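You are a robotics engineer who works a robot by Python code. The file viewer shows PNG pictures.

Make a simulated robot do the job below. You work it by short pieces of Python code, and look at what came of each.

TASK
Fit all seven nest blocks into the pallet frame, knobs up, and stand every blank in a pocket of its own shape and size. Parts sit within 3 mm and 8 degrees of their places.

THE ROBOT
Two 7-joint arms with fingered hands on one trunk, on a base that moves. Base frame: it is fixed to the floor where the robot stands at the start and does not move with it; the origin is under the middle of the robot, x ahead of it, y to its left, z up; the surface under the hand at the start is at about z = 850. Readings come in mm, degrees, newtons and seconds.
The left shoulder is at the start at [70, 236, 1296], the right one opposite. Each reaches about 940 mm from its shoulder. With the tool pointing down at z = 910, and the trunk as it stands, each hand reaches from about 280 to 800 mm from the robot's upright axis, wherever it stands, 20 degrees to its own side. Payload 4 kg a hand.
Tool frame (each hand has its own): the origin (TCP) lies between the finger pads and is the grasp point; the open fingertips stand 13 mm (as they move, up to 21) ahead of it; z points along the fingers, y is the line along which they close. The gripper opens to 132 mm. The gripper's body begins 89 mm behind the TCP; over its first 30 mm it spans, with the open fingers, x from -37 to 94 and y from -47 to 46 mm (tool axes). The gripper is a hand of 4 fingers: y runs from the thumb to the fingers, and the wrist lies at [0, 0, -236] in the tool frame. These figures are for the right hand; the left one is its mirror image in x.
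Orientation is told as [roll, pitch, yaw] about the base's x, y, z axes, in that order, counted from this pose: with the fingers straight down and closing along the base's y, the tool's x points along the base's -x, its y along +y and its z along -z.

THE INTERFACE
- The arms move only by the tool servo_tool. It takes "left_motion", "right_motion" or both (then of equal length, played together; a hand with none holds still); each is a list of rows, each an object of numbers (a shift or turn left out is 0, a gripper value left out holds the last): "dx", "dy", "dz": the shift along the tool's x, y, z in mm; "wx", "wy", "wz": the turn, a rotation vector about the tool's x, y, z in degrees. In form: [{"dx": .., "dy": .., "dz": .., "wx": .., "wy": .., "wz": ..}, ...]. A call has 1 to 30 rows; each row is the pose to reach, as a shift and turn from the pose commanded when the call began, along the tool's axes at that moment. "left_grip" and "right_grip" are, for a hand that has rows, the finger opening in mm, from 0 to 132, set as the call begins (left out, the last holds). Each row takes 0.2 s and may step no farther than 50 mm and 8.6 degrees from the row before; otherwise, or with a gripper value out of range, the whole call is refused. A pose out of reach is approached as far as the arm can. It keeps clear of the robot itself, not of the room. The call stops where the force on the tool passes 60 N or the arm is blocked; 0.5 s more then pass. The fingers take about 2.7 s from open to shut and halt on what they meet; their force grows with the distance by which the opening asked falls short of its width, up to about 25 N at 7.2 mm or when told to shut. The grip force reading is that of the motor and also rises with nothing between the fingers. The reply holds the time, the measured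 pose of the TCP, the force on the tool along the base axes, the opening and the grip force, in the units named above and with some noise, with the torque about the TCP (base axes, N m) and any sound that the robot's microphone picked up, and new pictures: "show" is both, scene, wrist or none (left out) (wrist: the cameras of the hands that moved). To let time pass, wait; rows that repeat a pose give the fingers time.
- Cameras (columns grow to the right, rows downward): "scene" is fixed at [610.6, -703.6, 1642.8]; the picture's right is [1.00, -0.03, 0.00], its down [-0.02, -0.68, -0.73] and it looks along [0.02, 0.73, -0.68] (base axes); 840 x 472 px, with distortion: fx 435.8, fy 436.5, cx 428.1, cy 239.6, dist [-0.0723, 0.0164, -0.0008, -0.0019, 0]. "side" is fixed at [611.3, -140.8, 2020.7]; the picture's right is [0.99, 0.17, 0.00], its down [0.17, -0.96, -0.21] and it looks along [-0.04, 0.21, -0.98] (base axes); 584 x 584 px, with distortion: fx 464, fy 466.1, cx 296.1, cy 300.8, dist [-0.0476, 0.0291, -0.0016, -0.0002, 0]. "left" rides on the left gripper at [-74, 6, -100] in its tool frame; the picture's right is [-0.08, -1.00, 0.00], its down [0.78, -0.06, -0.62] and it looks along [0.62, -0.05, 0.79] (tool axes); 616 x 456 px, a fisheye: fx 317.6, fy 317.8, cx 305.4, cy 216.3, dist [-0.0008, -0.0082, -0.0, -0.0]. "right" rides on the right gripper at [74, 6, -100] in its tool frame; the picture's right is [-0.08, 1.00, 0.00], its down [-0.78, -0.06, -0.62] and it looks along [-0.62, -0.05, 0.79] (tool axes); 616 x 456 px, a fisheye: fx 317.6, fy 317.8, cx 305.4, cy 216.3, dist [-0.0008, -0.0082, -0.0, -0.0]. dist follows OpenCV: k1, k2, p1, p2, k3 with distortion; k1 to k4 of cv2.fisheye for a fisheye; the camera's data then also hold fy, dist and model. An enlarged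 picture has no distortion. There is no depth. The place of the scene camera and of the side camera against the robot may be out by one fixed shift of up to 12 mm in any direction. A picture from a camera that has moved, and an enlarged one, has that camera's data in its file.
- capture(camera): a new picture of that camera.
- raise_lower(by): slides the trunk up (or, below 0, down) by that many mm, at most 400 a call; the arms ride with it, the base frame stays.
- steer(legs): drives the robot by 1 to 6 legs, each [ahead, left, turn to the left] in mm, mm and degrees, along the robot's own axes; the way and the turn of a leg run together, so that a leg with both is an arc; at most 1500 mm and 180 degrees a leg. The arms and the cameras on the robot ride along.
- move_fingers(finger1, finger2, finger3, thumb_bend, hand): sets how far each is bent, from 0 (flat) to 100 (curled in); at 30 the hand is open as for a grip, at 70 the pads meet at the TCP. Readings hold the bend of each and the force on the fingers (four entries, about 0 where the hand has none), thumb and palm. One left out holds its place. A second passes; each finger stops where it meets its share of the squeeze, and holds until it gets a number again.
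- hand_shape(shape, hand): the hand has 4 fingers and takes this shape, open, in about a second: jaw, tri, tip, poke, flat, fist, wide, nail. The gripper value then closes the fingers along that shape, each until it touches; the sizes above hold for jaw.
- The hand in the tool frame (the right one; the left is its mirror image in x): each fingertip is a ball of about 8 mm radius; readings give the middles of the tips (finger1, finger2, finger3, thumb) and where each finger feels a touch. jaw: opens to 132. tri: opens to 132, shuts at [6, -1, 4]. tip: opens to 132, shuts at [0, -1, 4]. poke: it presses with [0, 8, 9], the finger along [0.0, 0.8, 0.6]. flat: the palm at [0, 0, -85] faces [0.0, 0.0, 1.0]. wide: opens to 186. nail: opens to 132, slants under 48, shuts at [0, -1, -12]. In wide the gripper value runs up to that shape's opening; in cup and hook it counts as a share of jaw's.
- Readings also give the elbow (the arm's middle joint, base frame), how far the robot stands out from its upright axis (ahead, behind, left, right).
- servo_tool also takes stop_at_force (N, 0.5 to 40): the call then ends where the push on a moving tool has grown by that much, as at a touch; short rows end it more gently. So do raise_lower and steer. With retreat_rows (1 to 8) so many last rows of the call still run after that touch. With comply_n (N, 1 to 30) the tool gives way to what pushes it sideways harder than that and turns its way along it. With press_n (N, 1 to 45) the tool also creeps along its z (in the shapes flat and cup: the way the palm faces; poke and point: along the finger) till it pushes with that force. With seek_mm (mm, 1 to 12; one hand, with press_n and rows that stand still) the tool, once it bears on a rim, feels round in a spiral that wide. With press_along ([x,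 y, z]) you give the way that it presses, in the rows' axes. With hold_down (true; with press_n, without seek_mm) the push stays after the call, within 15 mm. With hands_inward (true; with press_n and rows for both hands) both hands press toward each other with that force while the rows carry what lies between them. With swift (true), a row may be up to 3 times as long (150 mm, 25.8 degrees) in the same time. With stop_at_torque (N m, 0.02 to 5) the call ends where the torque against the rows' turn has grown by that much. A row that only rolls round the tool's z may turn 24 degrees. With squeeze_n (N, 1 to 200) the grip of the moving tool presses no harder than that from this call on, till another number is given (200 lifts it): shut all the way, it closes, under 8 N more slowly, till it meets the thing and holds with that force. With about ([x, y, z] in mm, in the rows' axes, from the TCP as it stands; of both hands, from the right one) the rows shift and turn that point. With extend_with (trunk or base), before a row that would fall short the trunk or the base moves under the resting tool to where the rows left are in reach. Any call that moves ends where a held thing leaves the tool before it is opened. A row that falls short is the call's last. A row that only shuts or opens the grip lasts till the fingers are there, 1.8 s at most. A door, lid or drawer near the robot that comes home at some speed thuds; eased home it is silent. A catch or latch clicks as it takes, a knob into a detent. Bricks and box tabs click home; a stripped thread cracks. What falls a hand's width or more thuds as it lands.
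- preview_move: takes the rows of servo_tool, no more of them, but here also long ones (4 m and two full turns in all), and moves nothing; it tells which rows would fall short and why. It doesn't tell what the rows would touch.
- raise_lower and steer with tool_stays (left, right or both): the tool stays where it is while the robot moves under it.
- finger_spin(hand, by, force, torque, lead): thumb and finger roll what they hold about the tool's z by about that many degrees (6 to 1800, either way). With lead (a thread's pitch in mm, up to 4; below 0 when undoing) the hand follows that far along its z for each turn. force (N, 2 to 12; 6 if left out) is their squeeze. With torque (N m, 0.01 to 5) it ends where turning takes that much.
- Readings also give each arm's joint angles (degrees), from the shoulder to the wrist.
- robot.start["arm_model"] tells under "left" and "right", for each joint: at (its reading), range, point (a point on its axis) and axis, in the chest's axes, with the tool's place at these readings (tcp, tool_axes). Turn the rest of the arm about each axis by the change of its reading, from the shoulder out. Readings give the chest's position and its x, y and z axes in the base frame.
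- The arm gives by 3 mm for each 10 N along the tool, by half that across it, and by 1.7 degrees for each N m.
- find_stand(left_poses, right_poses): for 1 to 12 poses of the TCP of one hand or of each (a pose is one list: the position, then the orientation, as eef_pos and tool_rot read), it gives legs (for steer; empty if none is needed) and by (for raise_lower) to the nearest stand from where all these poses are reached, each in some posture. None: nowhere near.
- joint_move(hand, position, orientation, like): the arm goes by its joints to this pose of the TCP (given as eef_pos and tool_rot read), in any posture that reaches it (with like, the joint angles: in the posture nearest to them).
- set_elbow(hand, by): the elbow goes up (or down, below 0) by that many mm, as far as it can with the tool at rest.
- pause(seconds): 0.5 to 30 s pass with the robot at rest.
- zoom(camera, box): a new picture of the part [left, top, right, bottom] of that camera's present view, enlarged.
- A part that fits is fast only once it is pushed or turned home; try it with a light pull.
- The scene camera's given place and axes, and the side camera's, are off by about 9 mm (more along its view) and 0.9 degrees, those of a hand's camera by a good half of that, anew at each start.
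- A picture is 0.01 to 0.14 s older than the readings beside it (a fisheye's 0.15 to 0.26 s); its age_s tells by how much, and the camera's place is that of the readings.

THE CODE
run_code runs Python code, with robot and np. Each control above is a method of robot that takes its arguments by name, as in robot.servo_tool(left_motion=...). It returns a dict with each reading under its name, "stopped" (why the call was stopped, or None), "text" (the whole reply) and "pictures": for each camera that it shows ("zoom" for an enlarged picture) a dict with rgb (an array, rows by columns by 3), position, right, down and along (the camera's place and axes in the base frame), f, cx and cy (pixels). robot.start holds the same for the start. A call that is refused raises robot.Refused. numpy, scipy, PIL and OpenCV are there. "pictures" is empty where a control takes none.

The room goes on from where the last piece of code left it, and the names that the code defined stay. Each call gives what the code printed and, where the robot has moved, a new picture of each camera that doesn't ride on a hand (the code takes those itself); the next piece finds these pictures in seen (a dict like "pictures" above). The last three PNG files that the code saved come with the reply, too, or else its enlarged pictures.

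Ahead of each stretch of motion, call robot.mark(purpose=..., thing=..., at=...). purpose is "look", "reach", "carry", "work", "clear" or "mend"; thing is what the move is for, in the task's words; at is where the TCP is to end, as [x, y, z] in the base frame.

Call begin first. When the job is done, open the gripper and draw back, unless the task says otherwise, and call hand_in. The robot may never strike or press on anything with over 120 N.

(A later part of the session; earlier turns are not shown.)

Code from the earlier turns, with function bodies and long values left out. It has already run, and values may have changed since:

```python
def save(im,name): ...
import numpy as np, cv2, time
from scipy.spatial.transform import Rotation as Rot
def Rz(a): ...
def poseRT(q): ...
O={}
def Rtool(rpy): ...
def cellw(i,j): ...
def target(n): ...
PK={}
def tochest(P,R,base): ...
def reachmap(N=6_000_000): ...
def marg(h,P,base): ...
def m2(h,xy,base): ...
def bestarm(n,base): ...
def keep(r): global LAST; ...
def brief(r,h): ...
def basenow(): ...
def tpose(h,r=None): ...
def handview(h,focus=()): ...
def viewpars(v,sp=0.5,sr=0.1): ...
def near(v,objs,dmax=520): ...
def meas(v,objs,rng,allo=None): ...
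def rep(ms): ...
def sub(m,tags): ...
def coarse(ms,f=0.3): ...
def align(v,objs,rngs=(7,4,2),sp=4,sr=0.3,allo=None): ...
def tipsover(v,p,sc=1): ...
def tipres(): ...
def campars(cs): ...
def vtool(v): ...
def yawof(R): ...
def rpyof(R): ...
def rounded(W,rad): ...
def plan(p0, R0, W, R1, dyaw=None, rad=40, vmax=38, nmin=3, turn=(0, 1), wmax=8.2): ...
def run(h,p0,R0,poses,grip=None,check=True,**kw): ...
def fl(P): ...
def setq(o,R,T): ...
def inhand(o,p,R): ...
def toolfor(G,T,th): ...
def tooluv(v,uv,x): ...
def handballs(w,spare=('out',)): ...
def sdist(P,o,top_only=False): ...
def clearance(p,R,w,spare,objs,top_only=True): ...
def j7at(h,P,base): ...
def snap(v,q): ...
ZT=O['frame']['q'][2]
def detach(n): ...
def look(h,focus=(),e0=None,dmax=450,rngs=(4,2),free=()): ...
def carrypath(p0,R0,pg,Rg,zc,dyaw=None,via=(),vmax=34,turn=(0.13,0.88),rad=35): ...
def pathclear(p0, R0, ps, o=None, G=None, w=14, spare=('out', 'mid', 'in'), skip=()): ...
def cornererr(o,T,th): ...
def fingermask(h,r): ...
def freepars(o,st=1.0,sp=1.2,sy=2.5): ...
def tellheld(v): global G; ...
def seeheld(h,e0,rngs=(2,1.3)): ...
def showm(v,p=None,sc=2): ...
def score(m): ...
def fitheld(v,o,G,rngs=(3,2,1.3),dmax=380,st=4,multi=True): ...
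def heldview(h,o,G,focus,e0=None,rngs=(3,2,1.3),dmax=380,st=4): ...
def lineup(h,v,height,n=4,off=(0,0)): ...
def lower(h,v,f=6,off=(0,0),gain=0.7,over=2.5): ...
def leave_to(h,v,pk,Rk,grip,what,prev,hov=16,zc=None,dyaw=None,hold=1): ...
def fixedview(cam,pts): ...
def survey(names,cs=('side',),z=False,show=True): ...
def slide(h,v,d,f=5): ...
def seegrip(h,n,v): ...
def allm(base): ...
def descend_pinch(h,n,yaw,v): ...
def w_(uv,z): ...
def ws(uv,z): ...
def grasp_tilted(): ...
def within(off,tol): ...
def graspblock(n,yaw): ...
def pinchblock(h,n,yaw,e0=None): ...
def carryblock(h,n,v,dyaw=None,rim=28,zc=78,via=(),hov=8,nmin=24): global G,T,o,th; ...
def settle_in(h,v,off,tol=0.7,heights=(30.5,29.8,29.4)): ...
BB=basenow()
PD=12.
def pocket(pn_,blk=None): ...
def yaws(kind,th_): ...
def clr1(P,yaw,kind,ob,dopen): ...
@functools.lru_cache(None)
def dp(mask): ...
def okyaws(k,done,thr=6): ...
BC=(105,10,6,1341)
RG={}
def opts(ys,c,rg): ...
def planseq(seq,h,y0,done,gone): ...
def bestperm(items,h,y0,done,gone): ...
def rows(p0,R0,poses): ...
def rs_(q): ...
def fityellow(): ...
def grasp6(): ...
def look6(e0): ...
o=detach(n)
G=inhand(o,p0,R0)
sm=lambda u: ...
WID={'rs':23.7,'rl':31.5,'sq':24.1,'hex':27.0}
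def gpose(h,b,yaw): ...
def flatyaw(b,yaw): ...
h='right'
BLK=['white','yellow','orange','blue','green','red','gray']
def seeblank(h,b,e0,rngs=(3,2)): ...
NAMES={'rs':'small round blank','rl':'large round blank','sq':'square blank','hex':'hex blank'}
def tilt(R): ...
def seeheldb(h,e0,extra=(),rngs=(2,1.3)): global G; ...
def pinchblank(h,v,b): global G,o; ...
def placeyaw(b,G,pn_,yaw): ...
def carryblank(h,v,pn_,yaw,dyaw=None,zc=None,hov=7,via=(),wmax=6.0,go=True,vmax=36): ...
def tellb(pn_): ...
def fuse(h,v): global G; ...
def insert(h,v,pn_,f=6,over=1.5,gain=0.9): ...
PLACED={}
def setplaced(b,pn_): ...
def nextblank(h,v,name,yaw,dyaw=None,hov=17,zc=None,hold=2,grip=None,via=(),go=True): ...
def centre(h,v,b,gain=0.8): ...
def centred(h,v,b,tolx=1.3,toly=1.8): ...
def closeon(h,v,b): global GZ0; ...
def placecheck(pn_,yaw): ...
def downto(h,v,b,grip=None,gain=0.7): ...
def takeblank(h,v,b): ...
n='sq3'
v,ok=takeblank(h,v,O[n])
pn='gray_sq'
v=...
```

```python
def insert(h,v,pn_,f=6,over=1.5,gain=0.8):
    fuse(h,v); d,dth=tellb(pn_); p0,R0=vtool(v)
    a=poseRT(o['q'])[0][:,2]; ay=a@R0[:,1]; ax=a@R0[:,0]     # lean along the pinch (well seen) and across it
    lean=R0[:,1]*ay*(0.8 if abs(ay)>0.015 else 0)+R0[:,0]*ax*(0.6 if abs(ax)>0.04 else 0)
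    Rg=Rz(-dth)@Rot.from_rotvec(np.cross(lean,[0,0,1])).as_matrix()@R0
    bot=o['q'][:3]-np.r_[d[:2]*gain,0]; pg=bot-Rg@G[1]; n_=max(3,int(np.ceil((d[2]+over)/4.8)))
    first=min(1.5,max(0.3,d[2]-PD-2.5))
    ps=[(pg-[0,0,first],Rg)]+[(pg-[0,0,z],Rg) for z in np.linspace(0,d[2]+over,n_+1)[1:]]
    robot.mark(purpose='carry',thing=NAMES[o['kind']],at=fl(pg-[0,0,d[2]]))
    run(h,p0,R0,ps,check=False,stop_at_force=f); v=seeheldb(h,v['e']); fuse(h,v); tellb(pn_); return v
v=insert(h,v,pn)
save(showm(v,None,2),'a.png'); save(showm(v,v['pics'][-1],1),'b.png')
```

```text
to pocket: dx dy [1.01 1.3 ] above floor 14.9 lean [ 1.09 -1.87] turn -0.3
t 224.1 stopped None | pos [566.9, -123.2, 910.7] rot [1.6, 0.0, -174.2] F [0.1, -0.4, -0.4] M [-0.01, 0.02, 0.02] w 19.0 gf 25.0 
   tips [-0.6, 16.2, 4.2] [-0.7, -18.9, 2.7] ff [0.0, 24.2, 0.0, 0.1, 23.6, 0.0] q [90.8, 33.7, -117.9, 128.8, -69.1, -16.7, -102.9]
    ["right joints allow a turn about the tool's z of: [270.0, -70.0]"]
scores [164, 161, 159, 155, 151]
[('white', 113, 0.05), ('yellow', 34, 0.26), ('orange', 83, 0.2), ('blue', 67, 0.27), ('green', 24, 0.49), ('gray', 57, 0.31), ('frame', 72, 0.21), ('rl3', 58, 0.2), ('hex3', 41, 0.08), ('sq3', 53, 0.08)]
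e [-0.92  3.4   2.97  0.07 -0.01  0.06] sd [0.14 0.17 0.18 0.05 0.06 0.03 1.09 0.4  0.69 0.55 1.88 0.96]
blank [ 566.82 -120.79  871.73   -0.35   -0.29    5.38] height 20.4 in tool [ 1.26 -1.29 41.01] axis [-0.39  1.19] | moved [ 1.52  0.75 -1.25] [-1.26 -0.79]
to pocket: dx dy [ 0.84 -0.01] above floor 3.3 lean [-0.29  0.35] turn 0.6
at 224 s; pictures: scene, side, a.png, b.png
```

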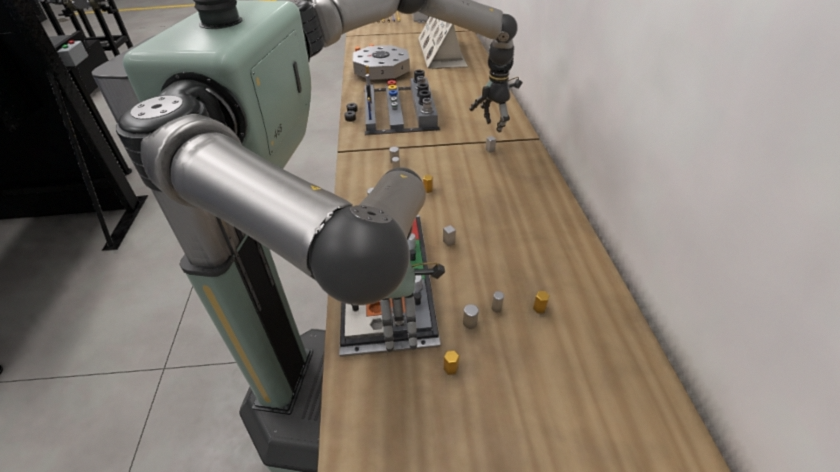

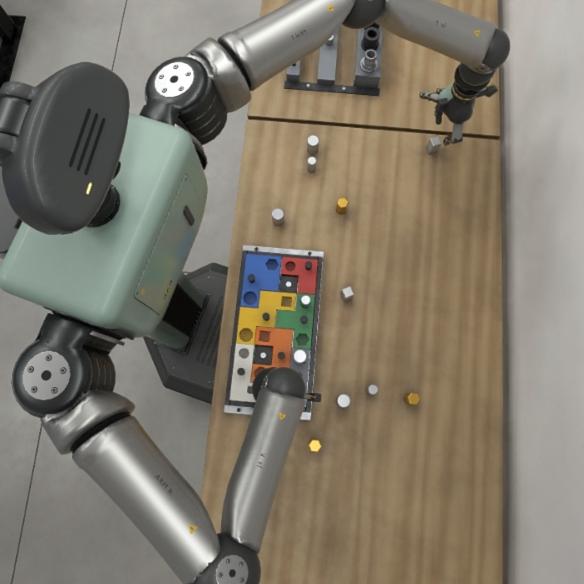

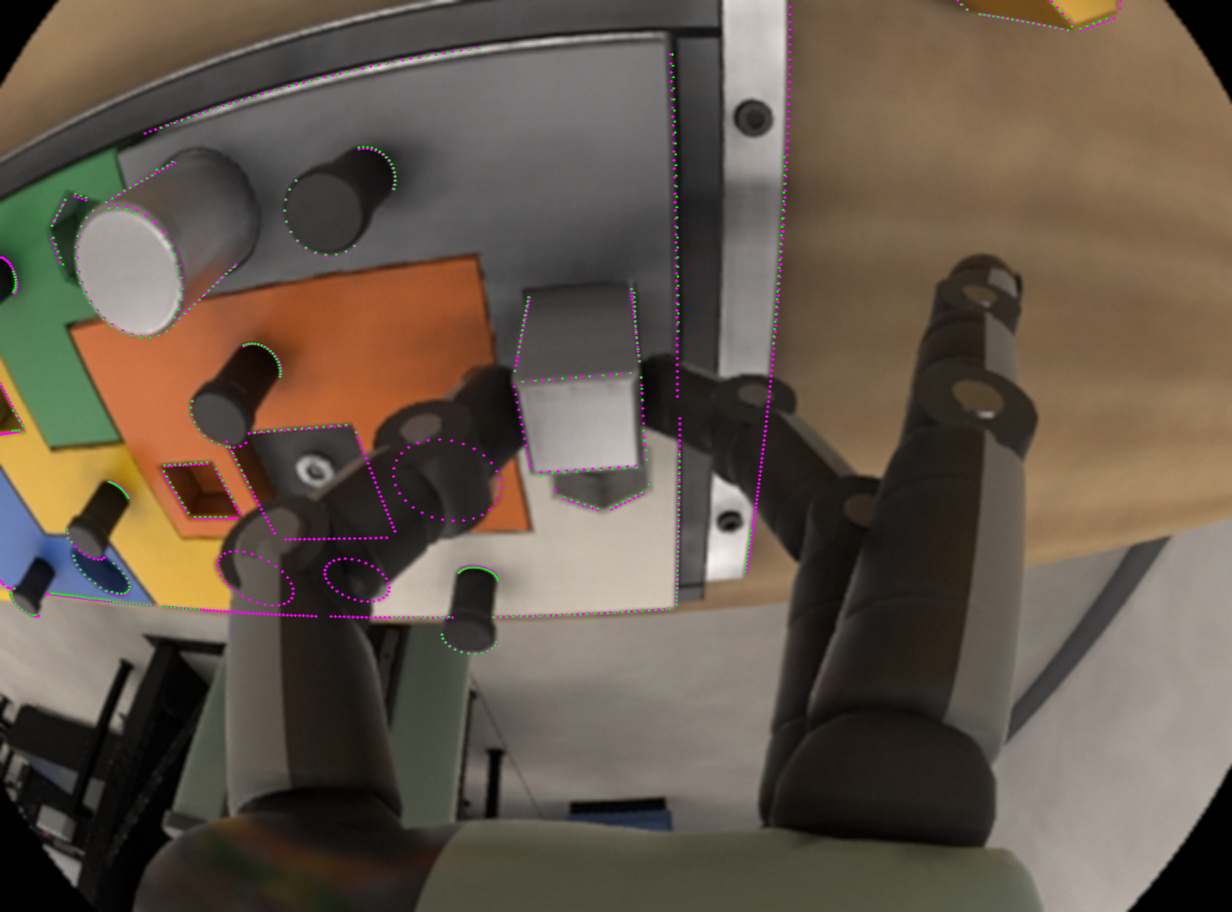

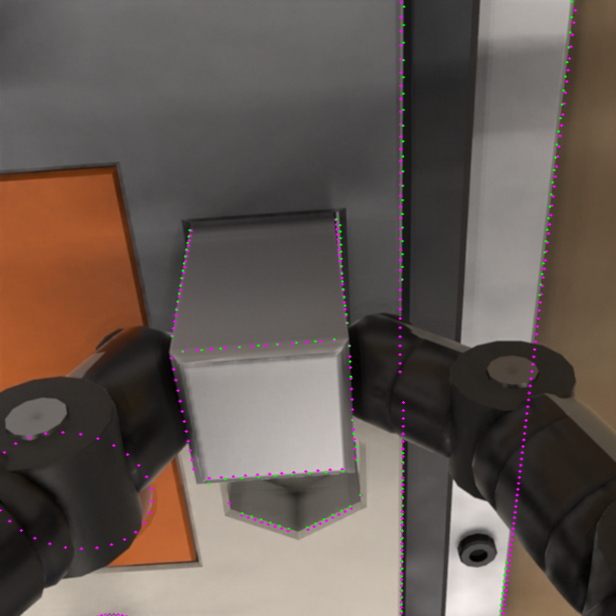

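```python
def seat(h,v,pn_,f=4):
    d,dth=tellb(pn_); p0,R0=vtool(v); z=max(d[2],1)+1.0
    robot.mark(purpose='carry',thing=NAMES[o['kind']],at=fl(p0-[0,0,d[2]]))
    run(h,p0,R0,[(p0-[0,0,z/2],R0),(p0-[0,0,z],R0)],check=False,stop_at_force=f); v=seeheldb(h,v['e']); fuse(h,v); tellb(pn_); return v
v=seat(h,v,pn)
save(showm(v,v['pics'][-1],1),'b.png')
```

```text
to pocket: dx dy [ 0.84 -0.01] above floor 3.3 lean [-0.29  0.35] turn 0.6
t 225.2 stopped stopped in row 2 (right hand): the force on the tool changed by as much as was asked; the commanded pose now lies on the row's line, as far along as the tool got | pos [567.7, -121.2, 909.1] rot [1.5, 0.0, -174.3] F [0.2, -0.8, -0.9] M [0.01, -0.02, 0.0] w 19.2 gf 24.8 
   tips [-0.6, 16.2, 4.2] [-0.7, -18.9, 2.7] ff [0.0, 24.4, 0.0, 0.1, 24.1, 0.0] q [90.6, 33.7, -117.9, 128.5, -69.0, -16.9, -103.2]
    ["right joints allow a turn about the tool's z of: [270.0, -70.0]", "stopped in row 2 (right hand): the force on the tool changed by as much as was asked; the commanded pose now lies on the row's line, as far along as the tool got"]
scores [140, 139, 135, 132, 137]
[('white', 117, 0.05), ('yellow', 32, 0.31), ('orange', 78, 0.2), ('blue', 62, 0.38), ('green', 13, 0.3), ('gray', 57, 0.35), ('frame', 84, 0.24), ('rl3', 61, 0.31), ('hex3', 40, 0.03), ('sq3', 47, 0.07)]
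e [ 0.7   4.04  0.48  0.05  0.02 -0.02] sd [0.14 0.17 0.19 0.05 0.06 0.03 1.17 0.46 0.67 0.66 1.93 0.92]
blank [ 567.45 -120.89  867.96   -0.23   -0.66    5.53] height 16.6 in tool [ 1.37 -1.23 40.93] axis [-0.65  1.22] | moved [ 0.64  0.12 -1.12] [-0.26  0.03]
to pocket: dx dy [ 1.44 -0.11] above floor -0.5 lean [-0.66  0.23] turn 0.7
at 225 s; pictures: scene, side, b.png
```

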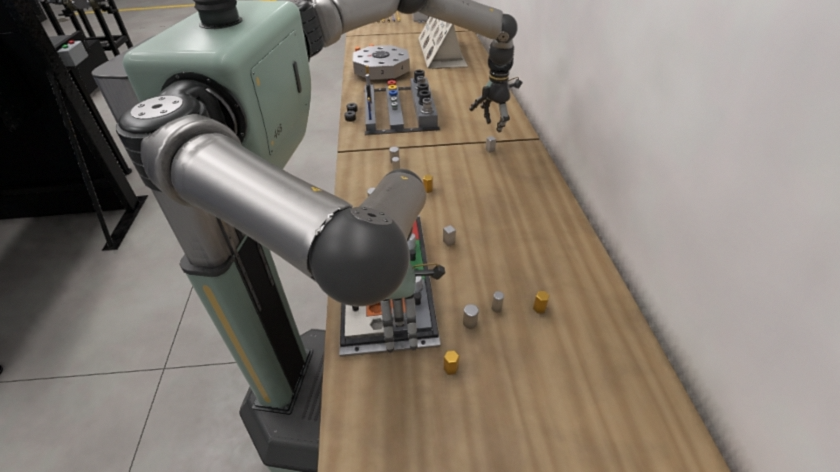

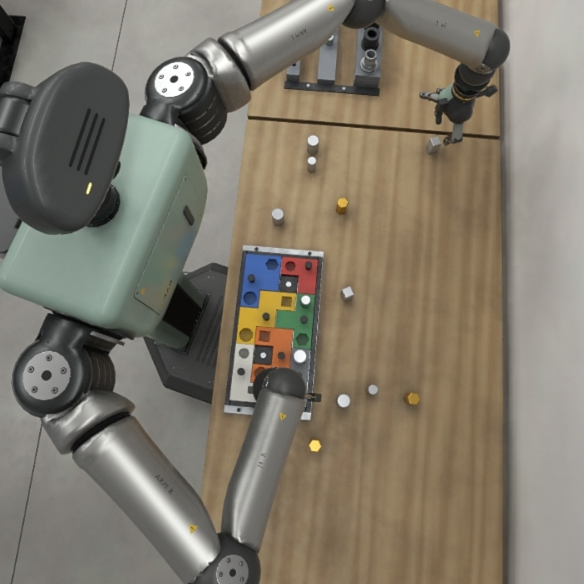

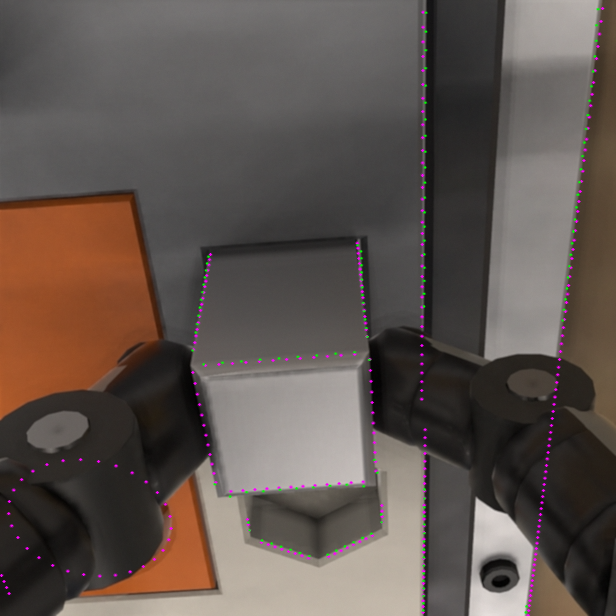

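```python
setplaced(o,pn)
n='hex2'; v=nextblank(h,v,n,179.8)
v,ok=takeblank(h,v,O[n])
pn='green_hex'
if ok: print(placecheck(pn,244.9), placecheck(pn,184.9)); ps=carryblank(h,v,pn,244.9,go=False)
save(showm(v,None,2),'a.png'); save(showm(v,v['pics'][-1],1),'b.png')
```

```text
15 rows {'held': (99, None), 'hand': (9.7, 'sq3', 1)} (9.7, 'sq3')
t 229.8 stopped None | pos [885.5, -81.3, 908.5] rot [0.3, -0.2, 179.9] F [-0.2, 0.6, -0.1] M [-0.01, 0.02, 0.0] w 44.9 gf 0.2 
   tips [0.0, 30.3, 4.9] [-0.3, -32.2, 3.0] ff [0.0, 0.1, 0.0, 0.0, 0.1, 0.1] q [88.1, -2.2, -121.2, 42.6, -66.5, 20.7, -139.3]
    ["right joints allow a turn about the tool's z of: [350.0, -50.0]"]
[('green', 21, 0.44), ('gray', 42, 0.6), ('rl3', 10, 0.52), ('rs2', 87, 0.1), ('rl4', 60, 0.6), ('hex2', 83, 0.1)]
e [-0.24  4.62  0.02  0.04  0.07 -0.  ]
hex2 [886.27 -78.14 851.35   0.     0.    28.59] in tool [ 1.39 -2.99 58.08] yaw 179.7 flat yaw 178.6
{'held': (99, None), 'hand': (6.1, 'hex2', 2)}
t 231.7 stopped None | pos [885.9, -78.3, 892.0] rot [-0.5, 0.3, 178.9] F [-0.1, -0.5, -1.0] M [-0.02, -0.01, -0.03] w 44.9 gf 0.0 
   tips [0.0, 30.3, 4.9] [-0.3, -32.2, 3.0] ff [0.0, 0.1, 0.1, 0.0, 0.1, 0.0] q [86.2, -2.2, -121.1, 41.7, -64.7, 19.9, -138.5]
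    ["right joints allow a turn about the tool's z of: [350.0, -50.0]"]
[('green', 28, 0.7), ('gray', 49, 0.68), ('rs2', 87, 0.14), ('rl4', 70, 0.36), ('hex2', 81, 0.07)]
e [-0.41  2.91  2.08  0.03  0.07 -0.01]
hex2 [886.19 -78.16 851.35   0.     0.    28.28] in tool [ 1.33  0.72 40.59] yaw 178.7 flat yaw 178.3
t 232.2 stopped None | pos [888.4, -79.4, 891.9] rot [0.0, -0.3, 178.4] F [0.2, -0.1, -0.5] M [-0.02, 0.0, 0.01] w 44.9 gf 0.1 
   tips [0.0, 30.3, 4.9] [-0.3, -32.2, 3.0] ff [0.0, 0.1, 0.0, 0.1, 0.0, 0.1] q [85.8, -3.8, -122.4, 38.6, -65.4, 21.7, -139.2]
    ["right joints allow a turn about the tool's z of: [350.0, -50.0]"]
[('green', 36, 0.63), ('gray', 65, 0.41), ('rs2', 87, 0.09), ('rl4', 65, 0.38), ('hex2', 81, 0.1)]
e [-1.25  3.59 -0.09  0.04  0.04 -0.  ]
hex2 [886.76 -78.21 851.35   0.     0.    27.71] in tool [ 1.49 -1.47 40.63] yaw 178.3 flat yaw 177.7
t 234.1 stopped None | pos [887.2, -80.1, 890.1] rot [0.1, -0.3, 178.4] F [0.4, 0.0, -0.7] M [0.0, 0.02, -0.02] w 23.5 gf 25.0 
   tips [0.1, 17.4, 3.7] [-0.4, -20.6, 3.1] ff [0.0, 22.0, 0.1, 0.1, 22.5, 0.0] q [85.8, -3.7, -122.4, 38.7, -65.3, 21.6, -139.1]
    ["right joints allow a turn about the tool's z of: [350.0, -50.0]"]
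[None, [0.5, 12.7, 4.1], None, [0.0, -13.9, 3.7]]
scores [148, 147, 147, 138, 151]
[('gray', 23, 0.53), ('rs2', 86, 0.2), ('rl4', 67, 0.28), ('hex2', 58, 0.06)]
e [-1.71  3.52 -0.53  0.02  0.02 -0.08] sd [0.78 0.39 0.55 0.1  0.09 0.09 0.95 0.42 0.95 0.67 1.5  1.59]
blank [885.05 -78.64 851.46   0.62   1.1   27.56] height 0.1 in tool [ 0.38 -1.18 39.56] axis [0.74 0.76] | moved [-1.11  0.29 -1.07] [1.14 0.62]
GZ0 39.7 ok True
at place [602.4  19.3 907. ] 245.4 [(15.4, 'rl3'), (16.6, 'rl3'), (17.4, 'rl3')]
at place [601.3  18.9 907. ] 185.4 [(-10.0, 'rl3'), (-12.5, 'rl3'), (-14.4, 'rl3')]
15.4 -14.4
18 rows, yaw 245.4 {'held': (6.7, 'green', 18), 'hand': (17.1, 'rl3', 18)} {'held': (14.3, 'rl3', 13), 'hand': (36.5, 'rl3', 13)}
at 234 s; pictures: scene, side, a.png, b.png
```

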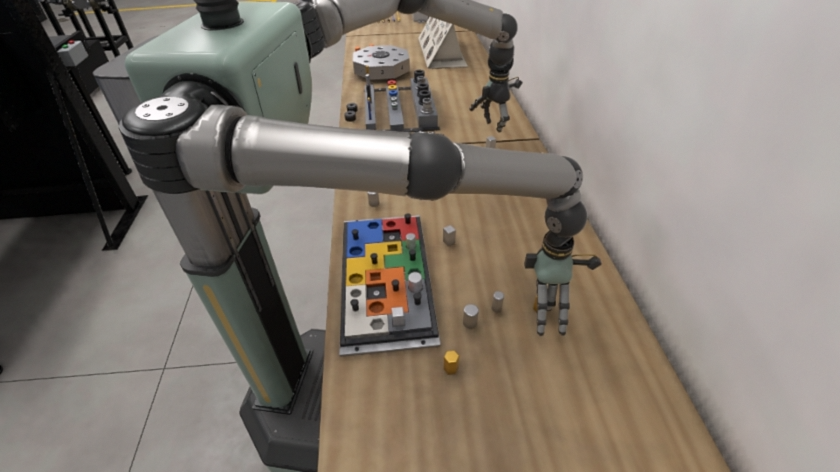

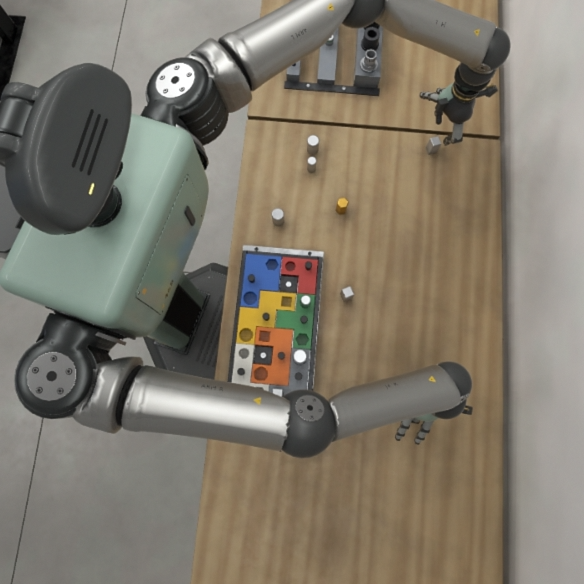

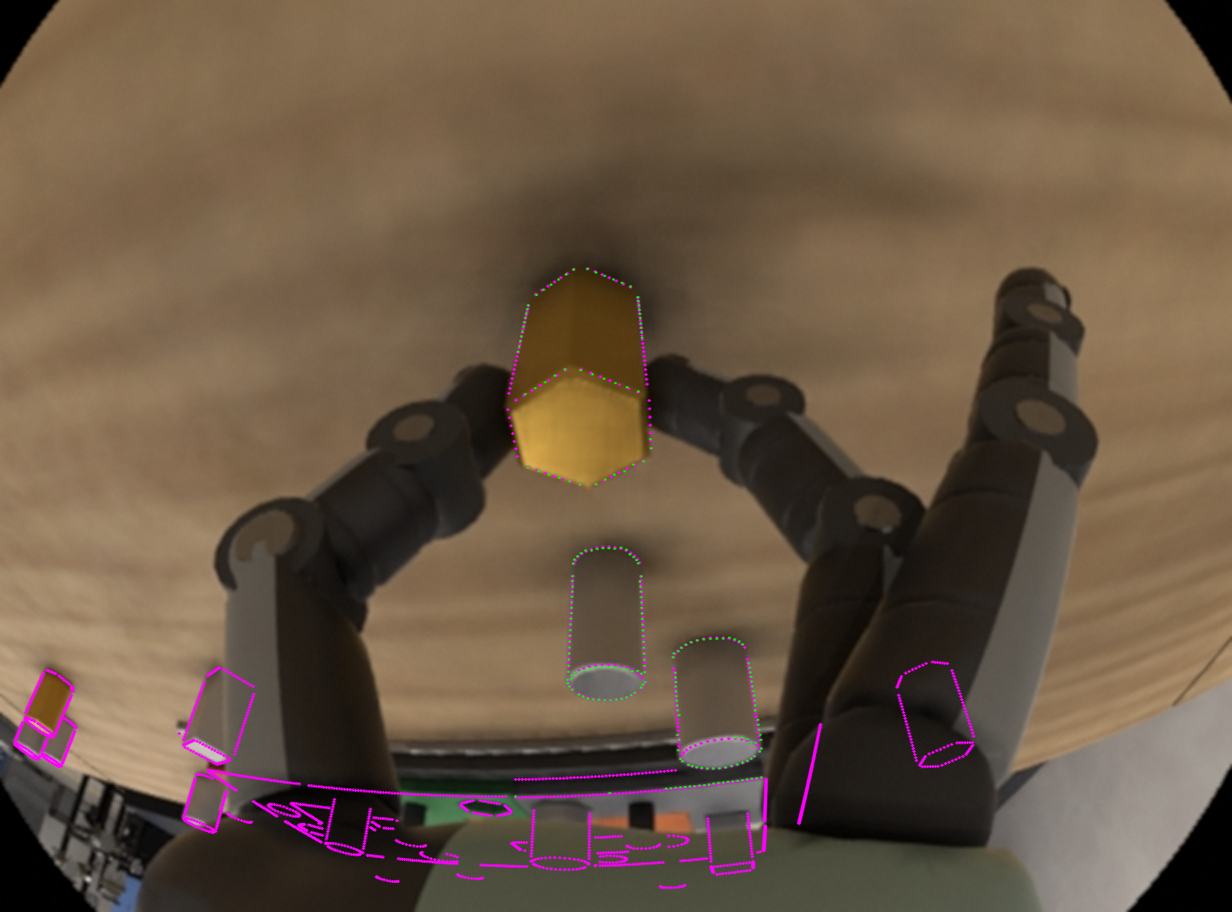

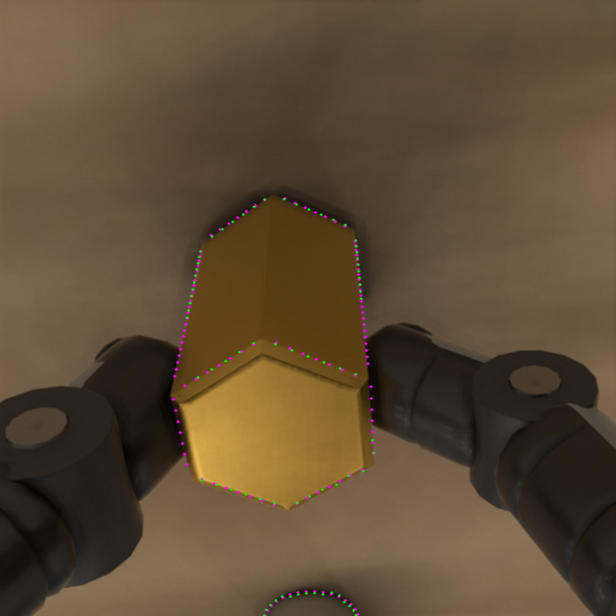

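```python
v=carryblank(h,v,pn,244.9,hov=6,zc=ZT+124); fuse(h,v); tellb(pn)
save(showm(v,None,2),'a.png'); save(showm(v,v['pics'][-1],1),'b.png')
```

```text
18 rows, yaw 245.4 {'held': (5.7, 'green', 18), 'hand': (16.8, 'rl3', 18)} {'held': (14.3, 'rl3', 13), 'hand': (36.0, 'rl3', 13)}
t 238.9 stopped None | pos [607.1, 18.8, 925.3] rot [0.2, 0.2, -114.7] F [-0.7, 0.1, -3.6] M [-0.01, 0.01, -0.01] w 23.5 gf 25.3 
   tips [0.1, 17.4, 3.7] [-0.4, -20.6, 3.1] ff [0.0, 22.0, 0.0, 0.1, 22.0, 0.0] q [96.4, 8.2, -117.0, 116.2, -63.7, -5.8, -149.2]
    ["right joints allow a turn about the tool's z of: [320.0, -30.0]"]
scores [167, 172, 162, 158, 170]
[('white', 109, 0.16), ('yellow', 110, 0.09), ('orange', 71, 0.12), ('blue', 90, 0.16), ('green', 83, 0.1), ('red', 8, 0.43), ('gray', 23, 0.19), ('rl3', 20, 0.2), ('rs2', 73, 0.12), ('rs3', 59, 0.27), ('sq3', 52, 0.18), ('hex2', 63, 0.05)]
e [-3.18  4.07  0.94  0.03  0.    0.08] sd [0.16 0.16 0.17 0.04 0.04 0.03 0.47 0.51 0.85 1.3  0.75 1.39]
blank [603.88  19.68 887.22  -0.18   0.32  95.44] height 35.9 in tool [ 0.93 -1.05 38.88] axis [0.37 0.5 ] | moved [ 0.6   0.13 -0.77] [-0.38 -0.25]
to pocket: dx dy [ 2.24 -0.67] above floor 19.2 lean [0.32 0.18] turn 0.7
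at 239 s; pictures: scene, side, a.png, b.png
```

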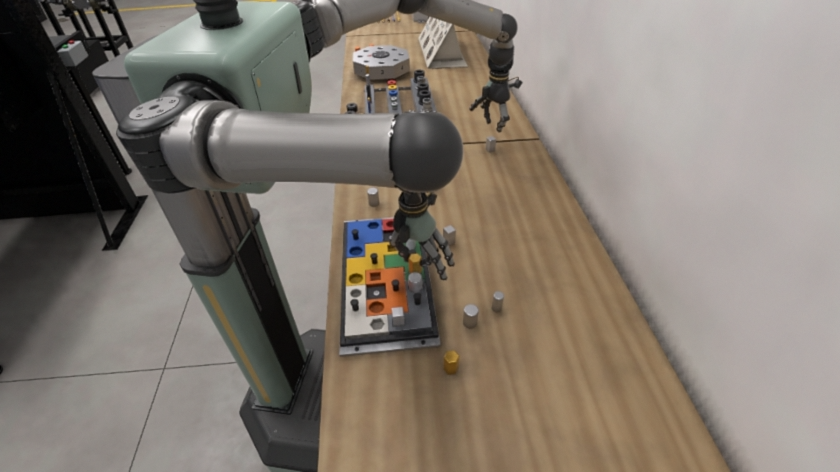

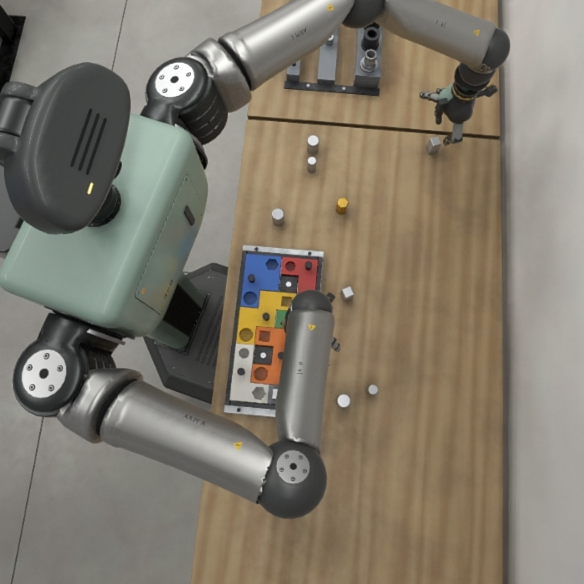

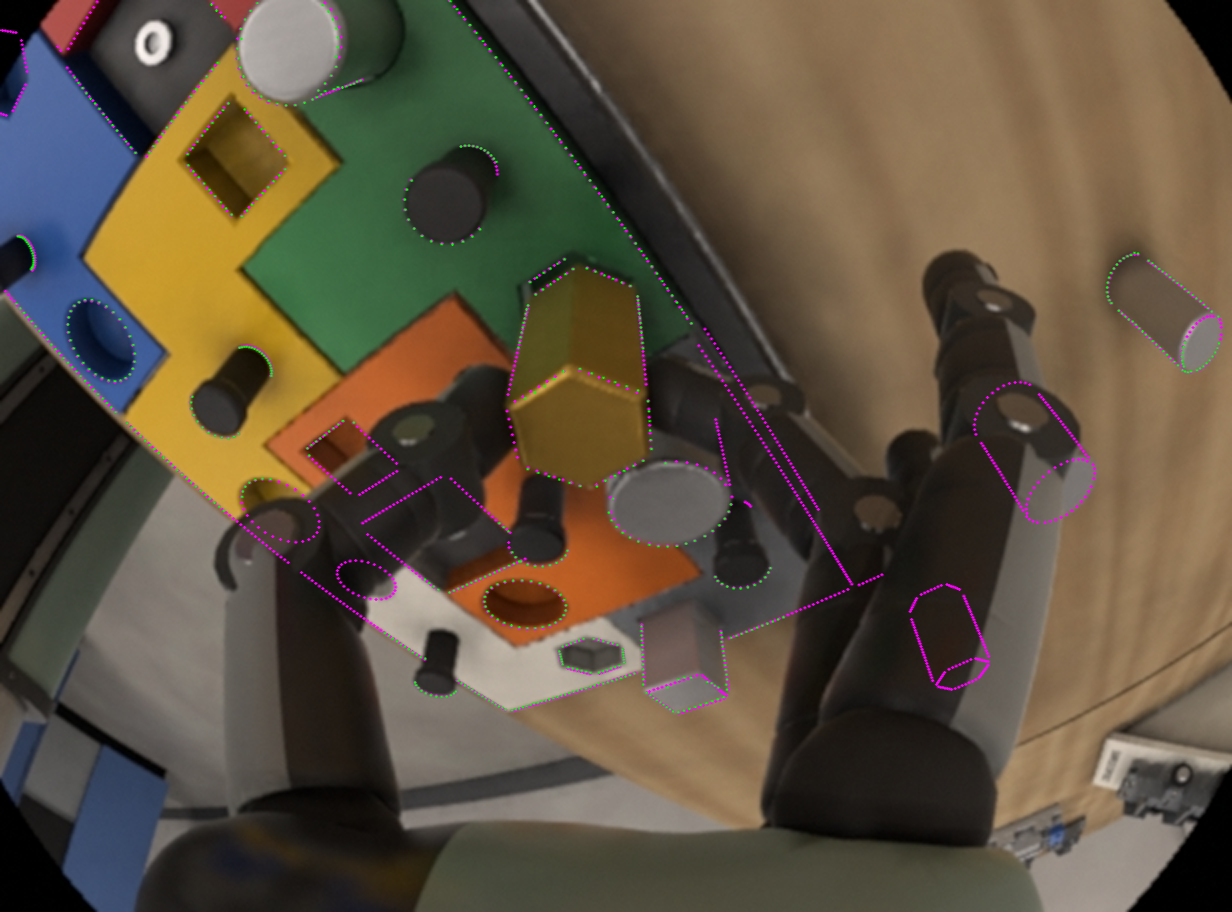

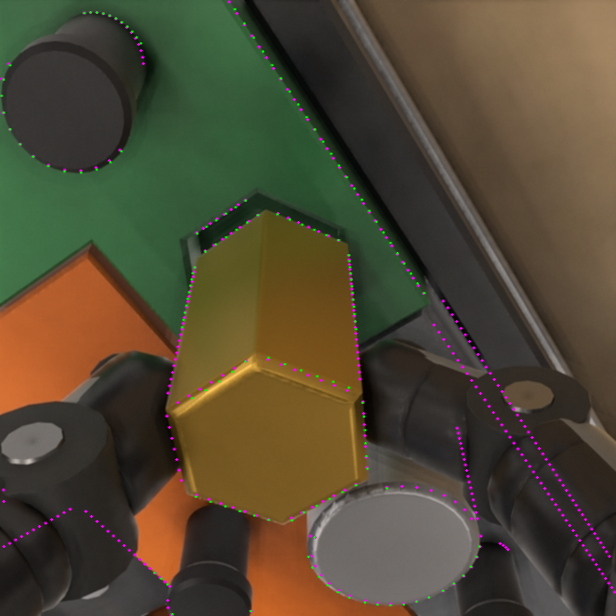

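```python
v=insert(h,v,pn,over=3,gain=0.85)
save(showm(v,None,2),'a.png'); save(showm(v,v['pics'][-1],1),'b.png')
```

```text
to pocket: dx dy [ 2.21 -0.73] above floor 19.1 lean [0.32 0.18] turn 0.7
t 240.8 stopped stopped in row 6 (right hand): the force on the tool changed by as much as was asked; the commanded pose now lies on the row's line, as far along as the tool got | pos [603.2, 19.5, 906.7] rot [0.1, 0.0, -115.2] F [0.2, 0.2, -2.2] M [0.01, 0.0, -0.01] w 23.6 gf 24.9 
   tips [0.2, 17.5, 4.2] [-0.8, -20.3, 2.9] ff [0.1, 23.1, 0.0, 0.1, 23.0, 0.0] q [94.3, 7.4, -118.4, 114.8, -62.8, -7.7, -149.4]
    ["right joints allow a turn about the tool's z of: [320.0, -30.0]", "stopped in row 6 (right hand): the force on the tool changed by as much as was asked; the commanded pose now lies on the row's line, as far along as the tool got"]
scores [120, 79, 114, 115, 113]
[('white', 116, 0.21), ('yellow', 96, 0.13), ('orange', 86, 0.15), ('blue', 57, 0.3), ('green', 74, 0.13), ('gray', 14, 0.2), ('rl3', 37, 0.23), ('rs2', 45, 0.22), ('rs3', 59, 0.32), ('sq3', 55, 0.26), ('hex2', 41, 0.05)]
e [-1.56  3.63  0.74  0.   -0.06  0.16] sd [0.16 0.17 0.17 0.05 0.05 0.04 0.81 0.87 0.83 1.79 1.42 1.68]
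blank [602.23  20.84 868.52   0.18   0.41  95.04] height 17.2 in tool [ 0.9  -0.99 38.9 ] axis [-0.01  0.67] | moved [ 0.37  0.11 -0.74] [-0.38  0.16]
to pocket: dx dy [0.59 0.49] above floor 0.5 lean [ 0.41 -0.18] turn 0.3
at 241 s; pictures: scene, side, a.png, b.png
```

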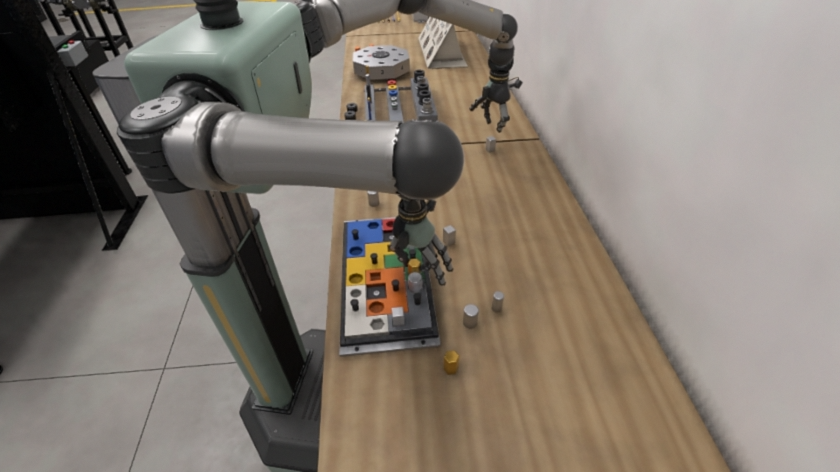

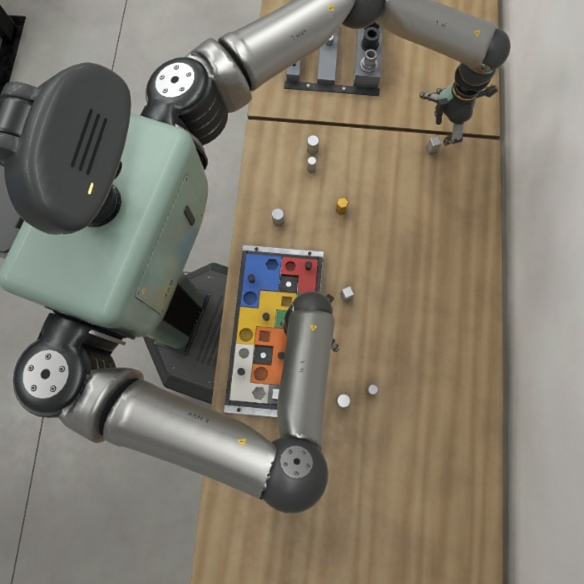

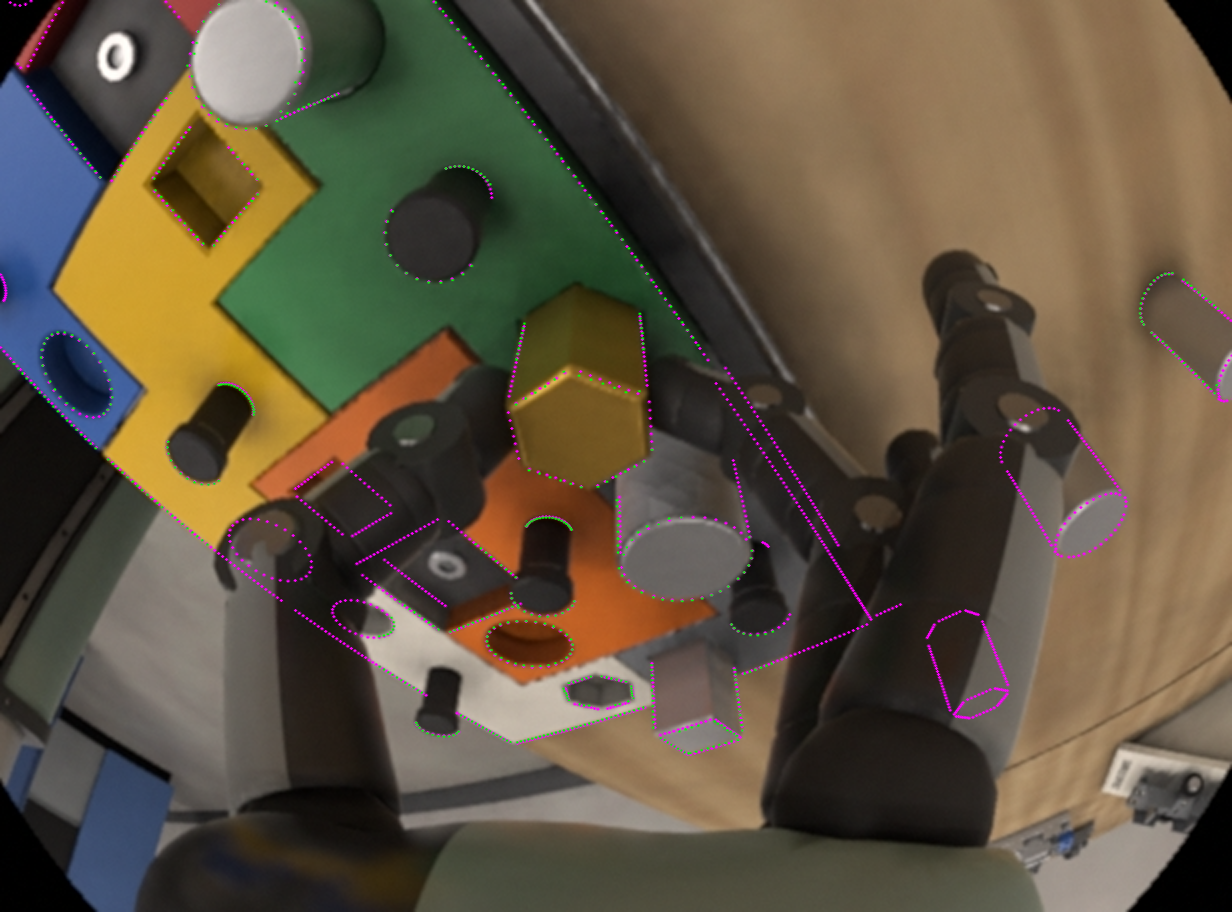

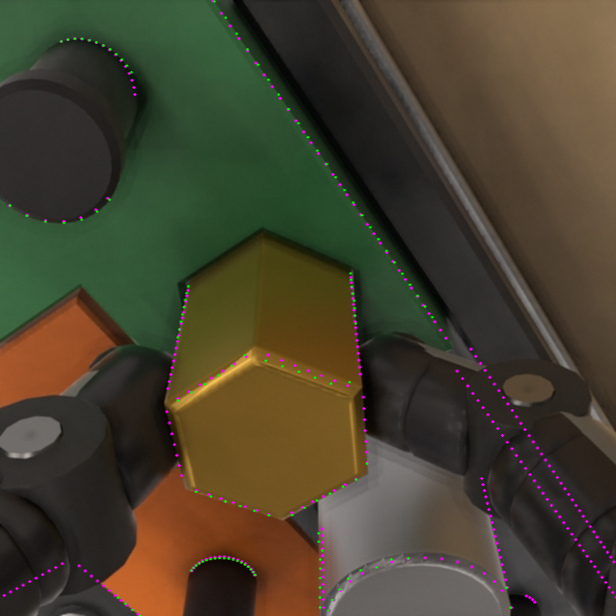

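```python
setplaced(o,pn); vR=v
def gh(pn_):
    Tp,tp=pocket(pn_); return dict(name='g_'+pn_,kind=PK[pn_]['kind'],q=np.r_[Tp,0,0,tp])
def clr(hh,pn_,yaw,done,gz=40):
    g=gh(pn_); Rg=Rtool([0,0,yaw]); pg=g['q'][:3]-Rg@np.array([0,-1.3,gz]); objs=[O[k] for k in BLK]+[O[k] for k in PLACED]+[gh(k) for k in done]
    return min(clearance(pg,Rg,WID[g['kind']]+dw,('in','mid','out'),objs) for dw in (-2,12))
for seq in ([('left','yellow_sq',4.6),('left','orange_sq',94.6)],[('left','orange_sq',94.6),('left','yellow_sq',4.6)]):
    done=[]
    for hh,k,y in seq+[('left','blue_hex',64.6),('left','red_rs',35),('left','yellow_rl',35),('left','blue_rl',45),('right','white_hex',184.6),('right','orange_rl',130),('right','white_rs',115)]:
        print(hh,k,y,clr(hh,k,y,done),RG.get((k,hh))); done.append(k)
    print()
print({k:v_ for k,v_ in RG.items() if k[0] in('sq1','sq2','hex1','rs1','rl1','rl2','hex3','rl4','rs2')})
print(basenow(),BB,BC)
save(np.zeros((8,8,3),np.uint8),'z.png')
```

```text
left yellow_sq 4.6 (7.8, 'red') (-108, 222, 11)
left orange_sq 94.6 (24.1, 'hex2') (-119, 211, 18)
left blue_hex 64.6 (45.4, 'blue') (-65, 265, 19)
left red_rs 35 (16.6, 'g_blue_hex') (-58, 272, 20)
left yellow_rl 35 (12.8, 'g_orange_sq') (-89, 241, 21)
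left blue_rl 45 (12.2, 'blue') (-83, 247, 21)
right white_hex 184.6 (24.6, 'sq3') (-77, 253, 18)
right orange_rl 130 (9.1, 'white') (-71, 259, 20)
right white_rs 115 (11.6, 'g_orange_sq') (-58, 272, 18)

left orange_sq 94.6 (24.1, 'hex2') (-119, 211, 18)
left yellow_sq 4.6 (7.8, 'red') (-108, 222, 11)
left blue_hex 64.6 (45.4, 'blue') (-65, 265, 19)
left red_rs 35 (16.6, 'g_blue_hex') (-58, 272, 20)
left yellow_rl 35 (12.8, 'g_orange_sq') (-89, 241, 21)
left blue_rl 45 (12.2, 'blue') (-83, 247, 21)
right white_hex 184.6 (24.6, 'sq3') (-77, 253, 18)
right orange_rl 130 (9.1, 'white') (-71, 259, 20)
right white_rs 115 (11.6, 'g_orange_sq') (-58, 272, 18)

{('sq1', 'left'): (10, 340, 16), ('sq2', 'left'): (-75, 255, 20), ('rs2', 'right'): (-117, 213, 17), ('rl4', 'right'): (-106, 224, 19), ('hex3', 'right'): (-111, 219, 18), ('rl2', 'left'): (-41, 289, 17), ('rl1', 'left'): (1, 331, 16), ('hex1', 'left'): (-19, 311, 18), ('rs1', 'left'): (-9, 321, 16)}
(244.1, 84.1, -9.2, 1342.4) (244.1, 84.1, -9.2, 1344.5) (105, 10, 6, 1341)
at 241 s; pictures: z.png
```

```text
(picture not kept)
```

```python
def rebase(P,yaw,bfrom,bto):
    "where a tool must stand at base bto so that it is at P when the base is at bfrom"
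    a=Rz(-bfrom[2])@(np.array(P,float)-[bfrom[0],bfrom[1],0]); return Rz(bto[2])@a+[bto[0],bto[1],0], yaw-bfrom[2]+bto[2]
pP,yP=rebase(np.r_[O['hex3']['q'][:2],ZT+115],123.4,BC,BB); print(pP,yP)
p0,R0=vtool(vR); Rp=Rtool([0,0,yP]); dy=yP-(yawof(R0)%360)
ps=[(p0,R0)]*2+plan(p0,R0,[np.r_[p0[:2],pP[2]],pP],Rp,dyaw=dy,rad=30,vmax=42,turn=(0.16,1))
c=pathclear(p0,R0,ps[2:],w=45,spare=('out',)); print(len(ps),dy,c)
assert c['hand'][0]>4
robot.mark(purpose='clear',thing='hex blank',at=fl(pP))
run('right',p0,R0,ps,grip=45)
h='left'; n='sq1'
eL=[a for a in (globals().get('vl'),globals().get('vL')) if a is not None]
print(len(eL))
v=seeblank(h,O[n],None,rngs=(6,4,2))
save(showm(v,None,2),'a.png')
```

```text
[ 730.18 -288.49  966.35] 108.2
25 -136.59349140481754 {'held': (99, None), 'hand': (7.6, 'hex2', 1)}
t 247.3 stopped None | pos [731.5, -289.5, 964.7] rot [0.2, -0.2, 107.8] F [0.5, -0.1, 0.8] M [0.01, 0.0, 0.03] w 45.3 gf 0.1 
   tips [0.2, 29.8, 4.8] [0.1, -32.2, 2.6] ff [0.1, 0.0, 0.0, 0.0, 0.0, 0.0] q [97.3, 46.5, -112.5, 95.7, -72.3, 3.5, -68.4]
    ["right joints allow a turn about the tool's z of: [240.0, -110.0]"]
1
[('hex1', 84, 0.13), ('sq1', 81, 0.11)]
e [ 0.31 -0.62  1.27 -0.03  0.02  0.02]
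sq1 [868.87 602.88 851.35   0.     0.    25.49] in tool [  0.67   3.01 100.78] yaw 25.7 flat yaw 25.5
at 247 s; pictures: scene, side, a.png
```

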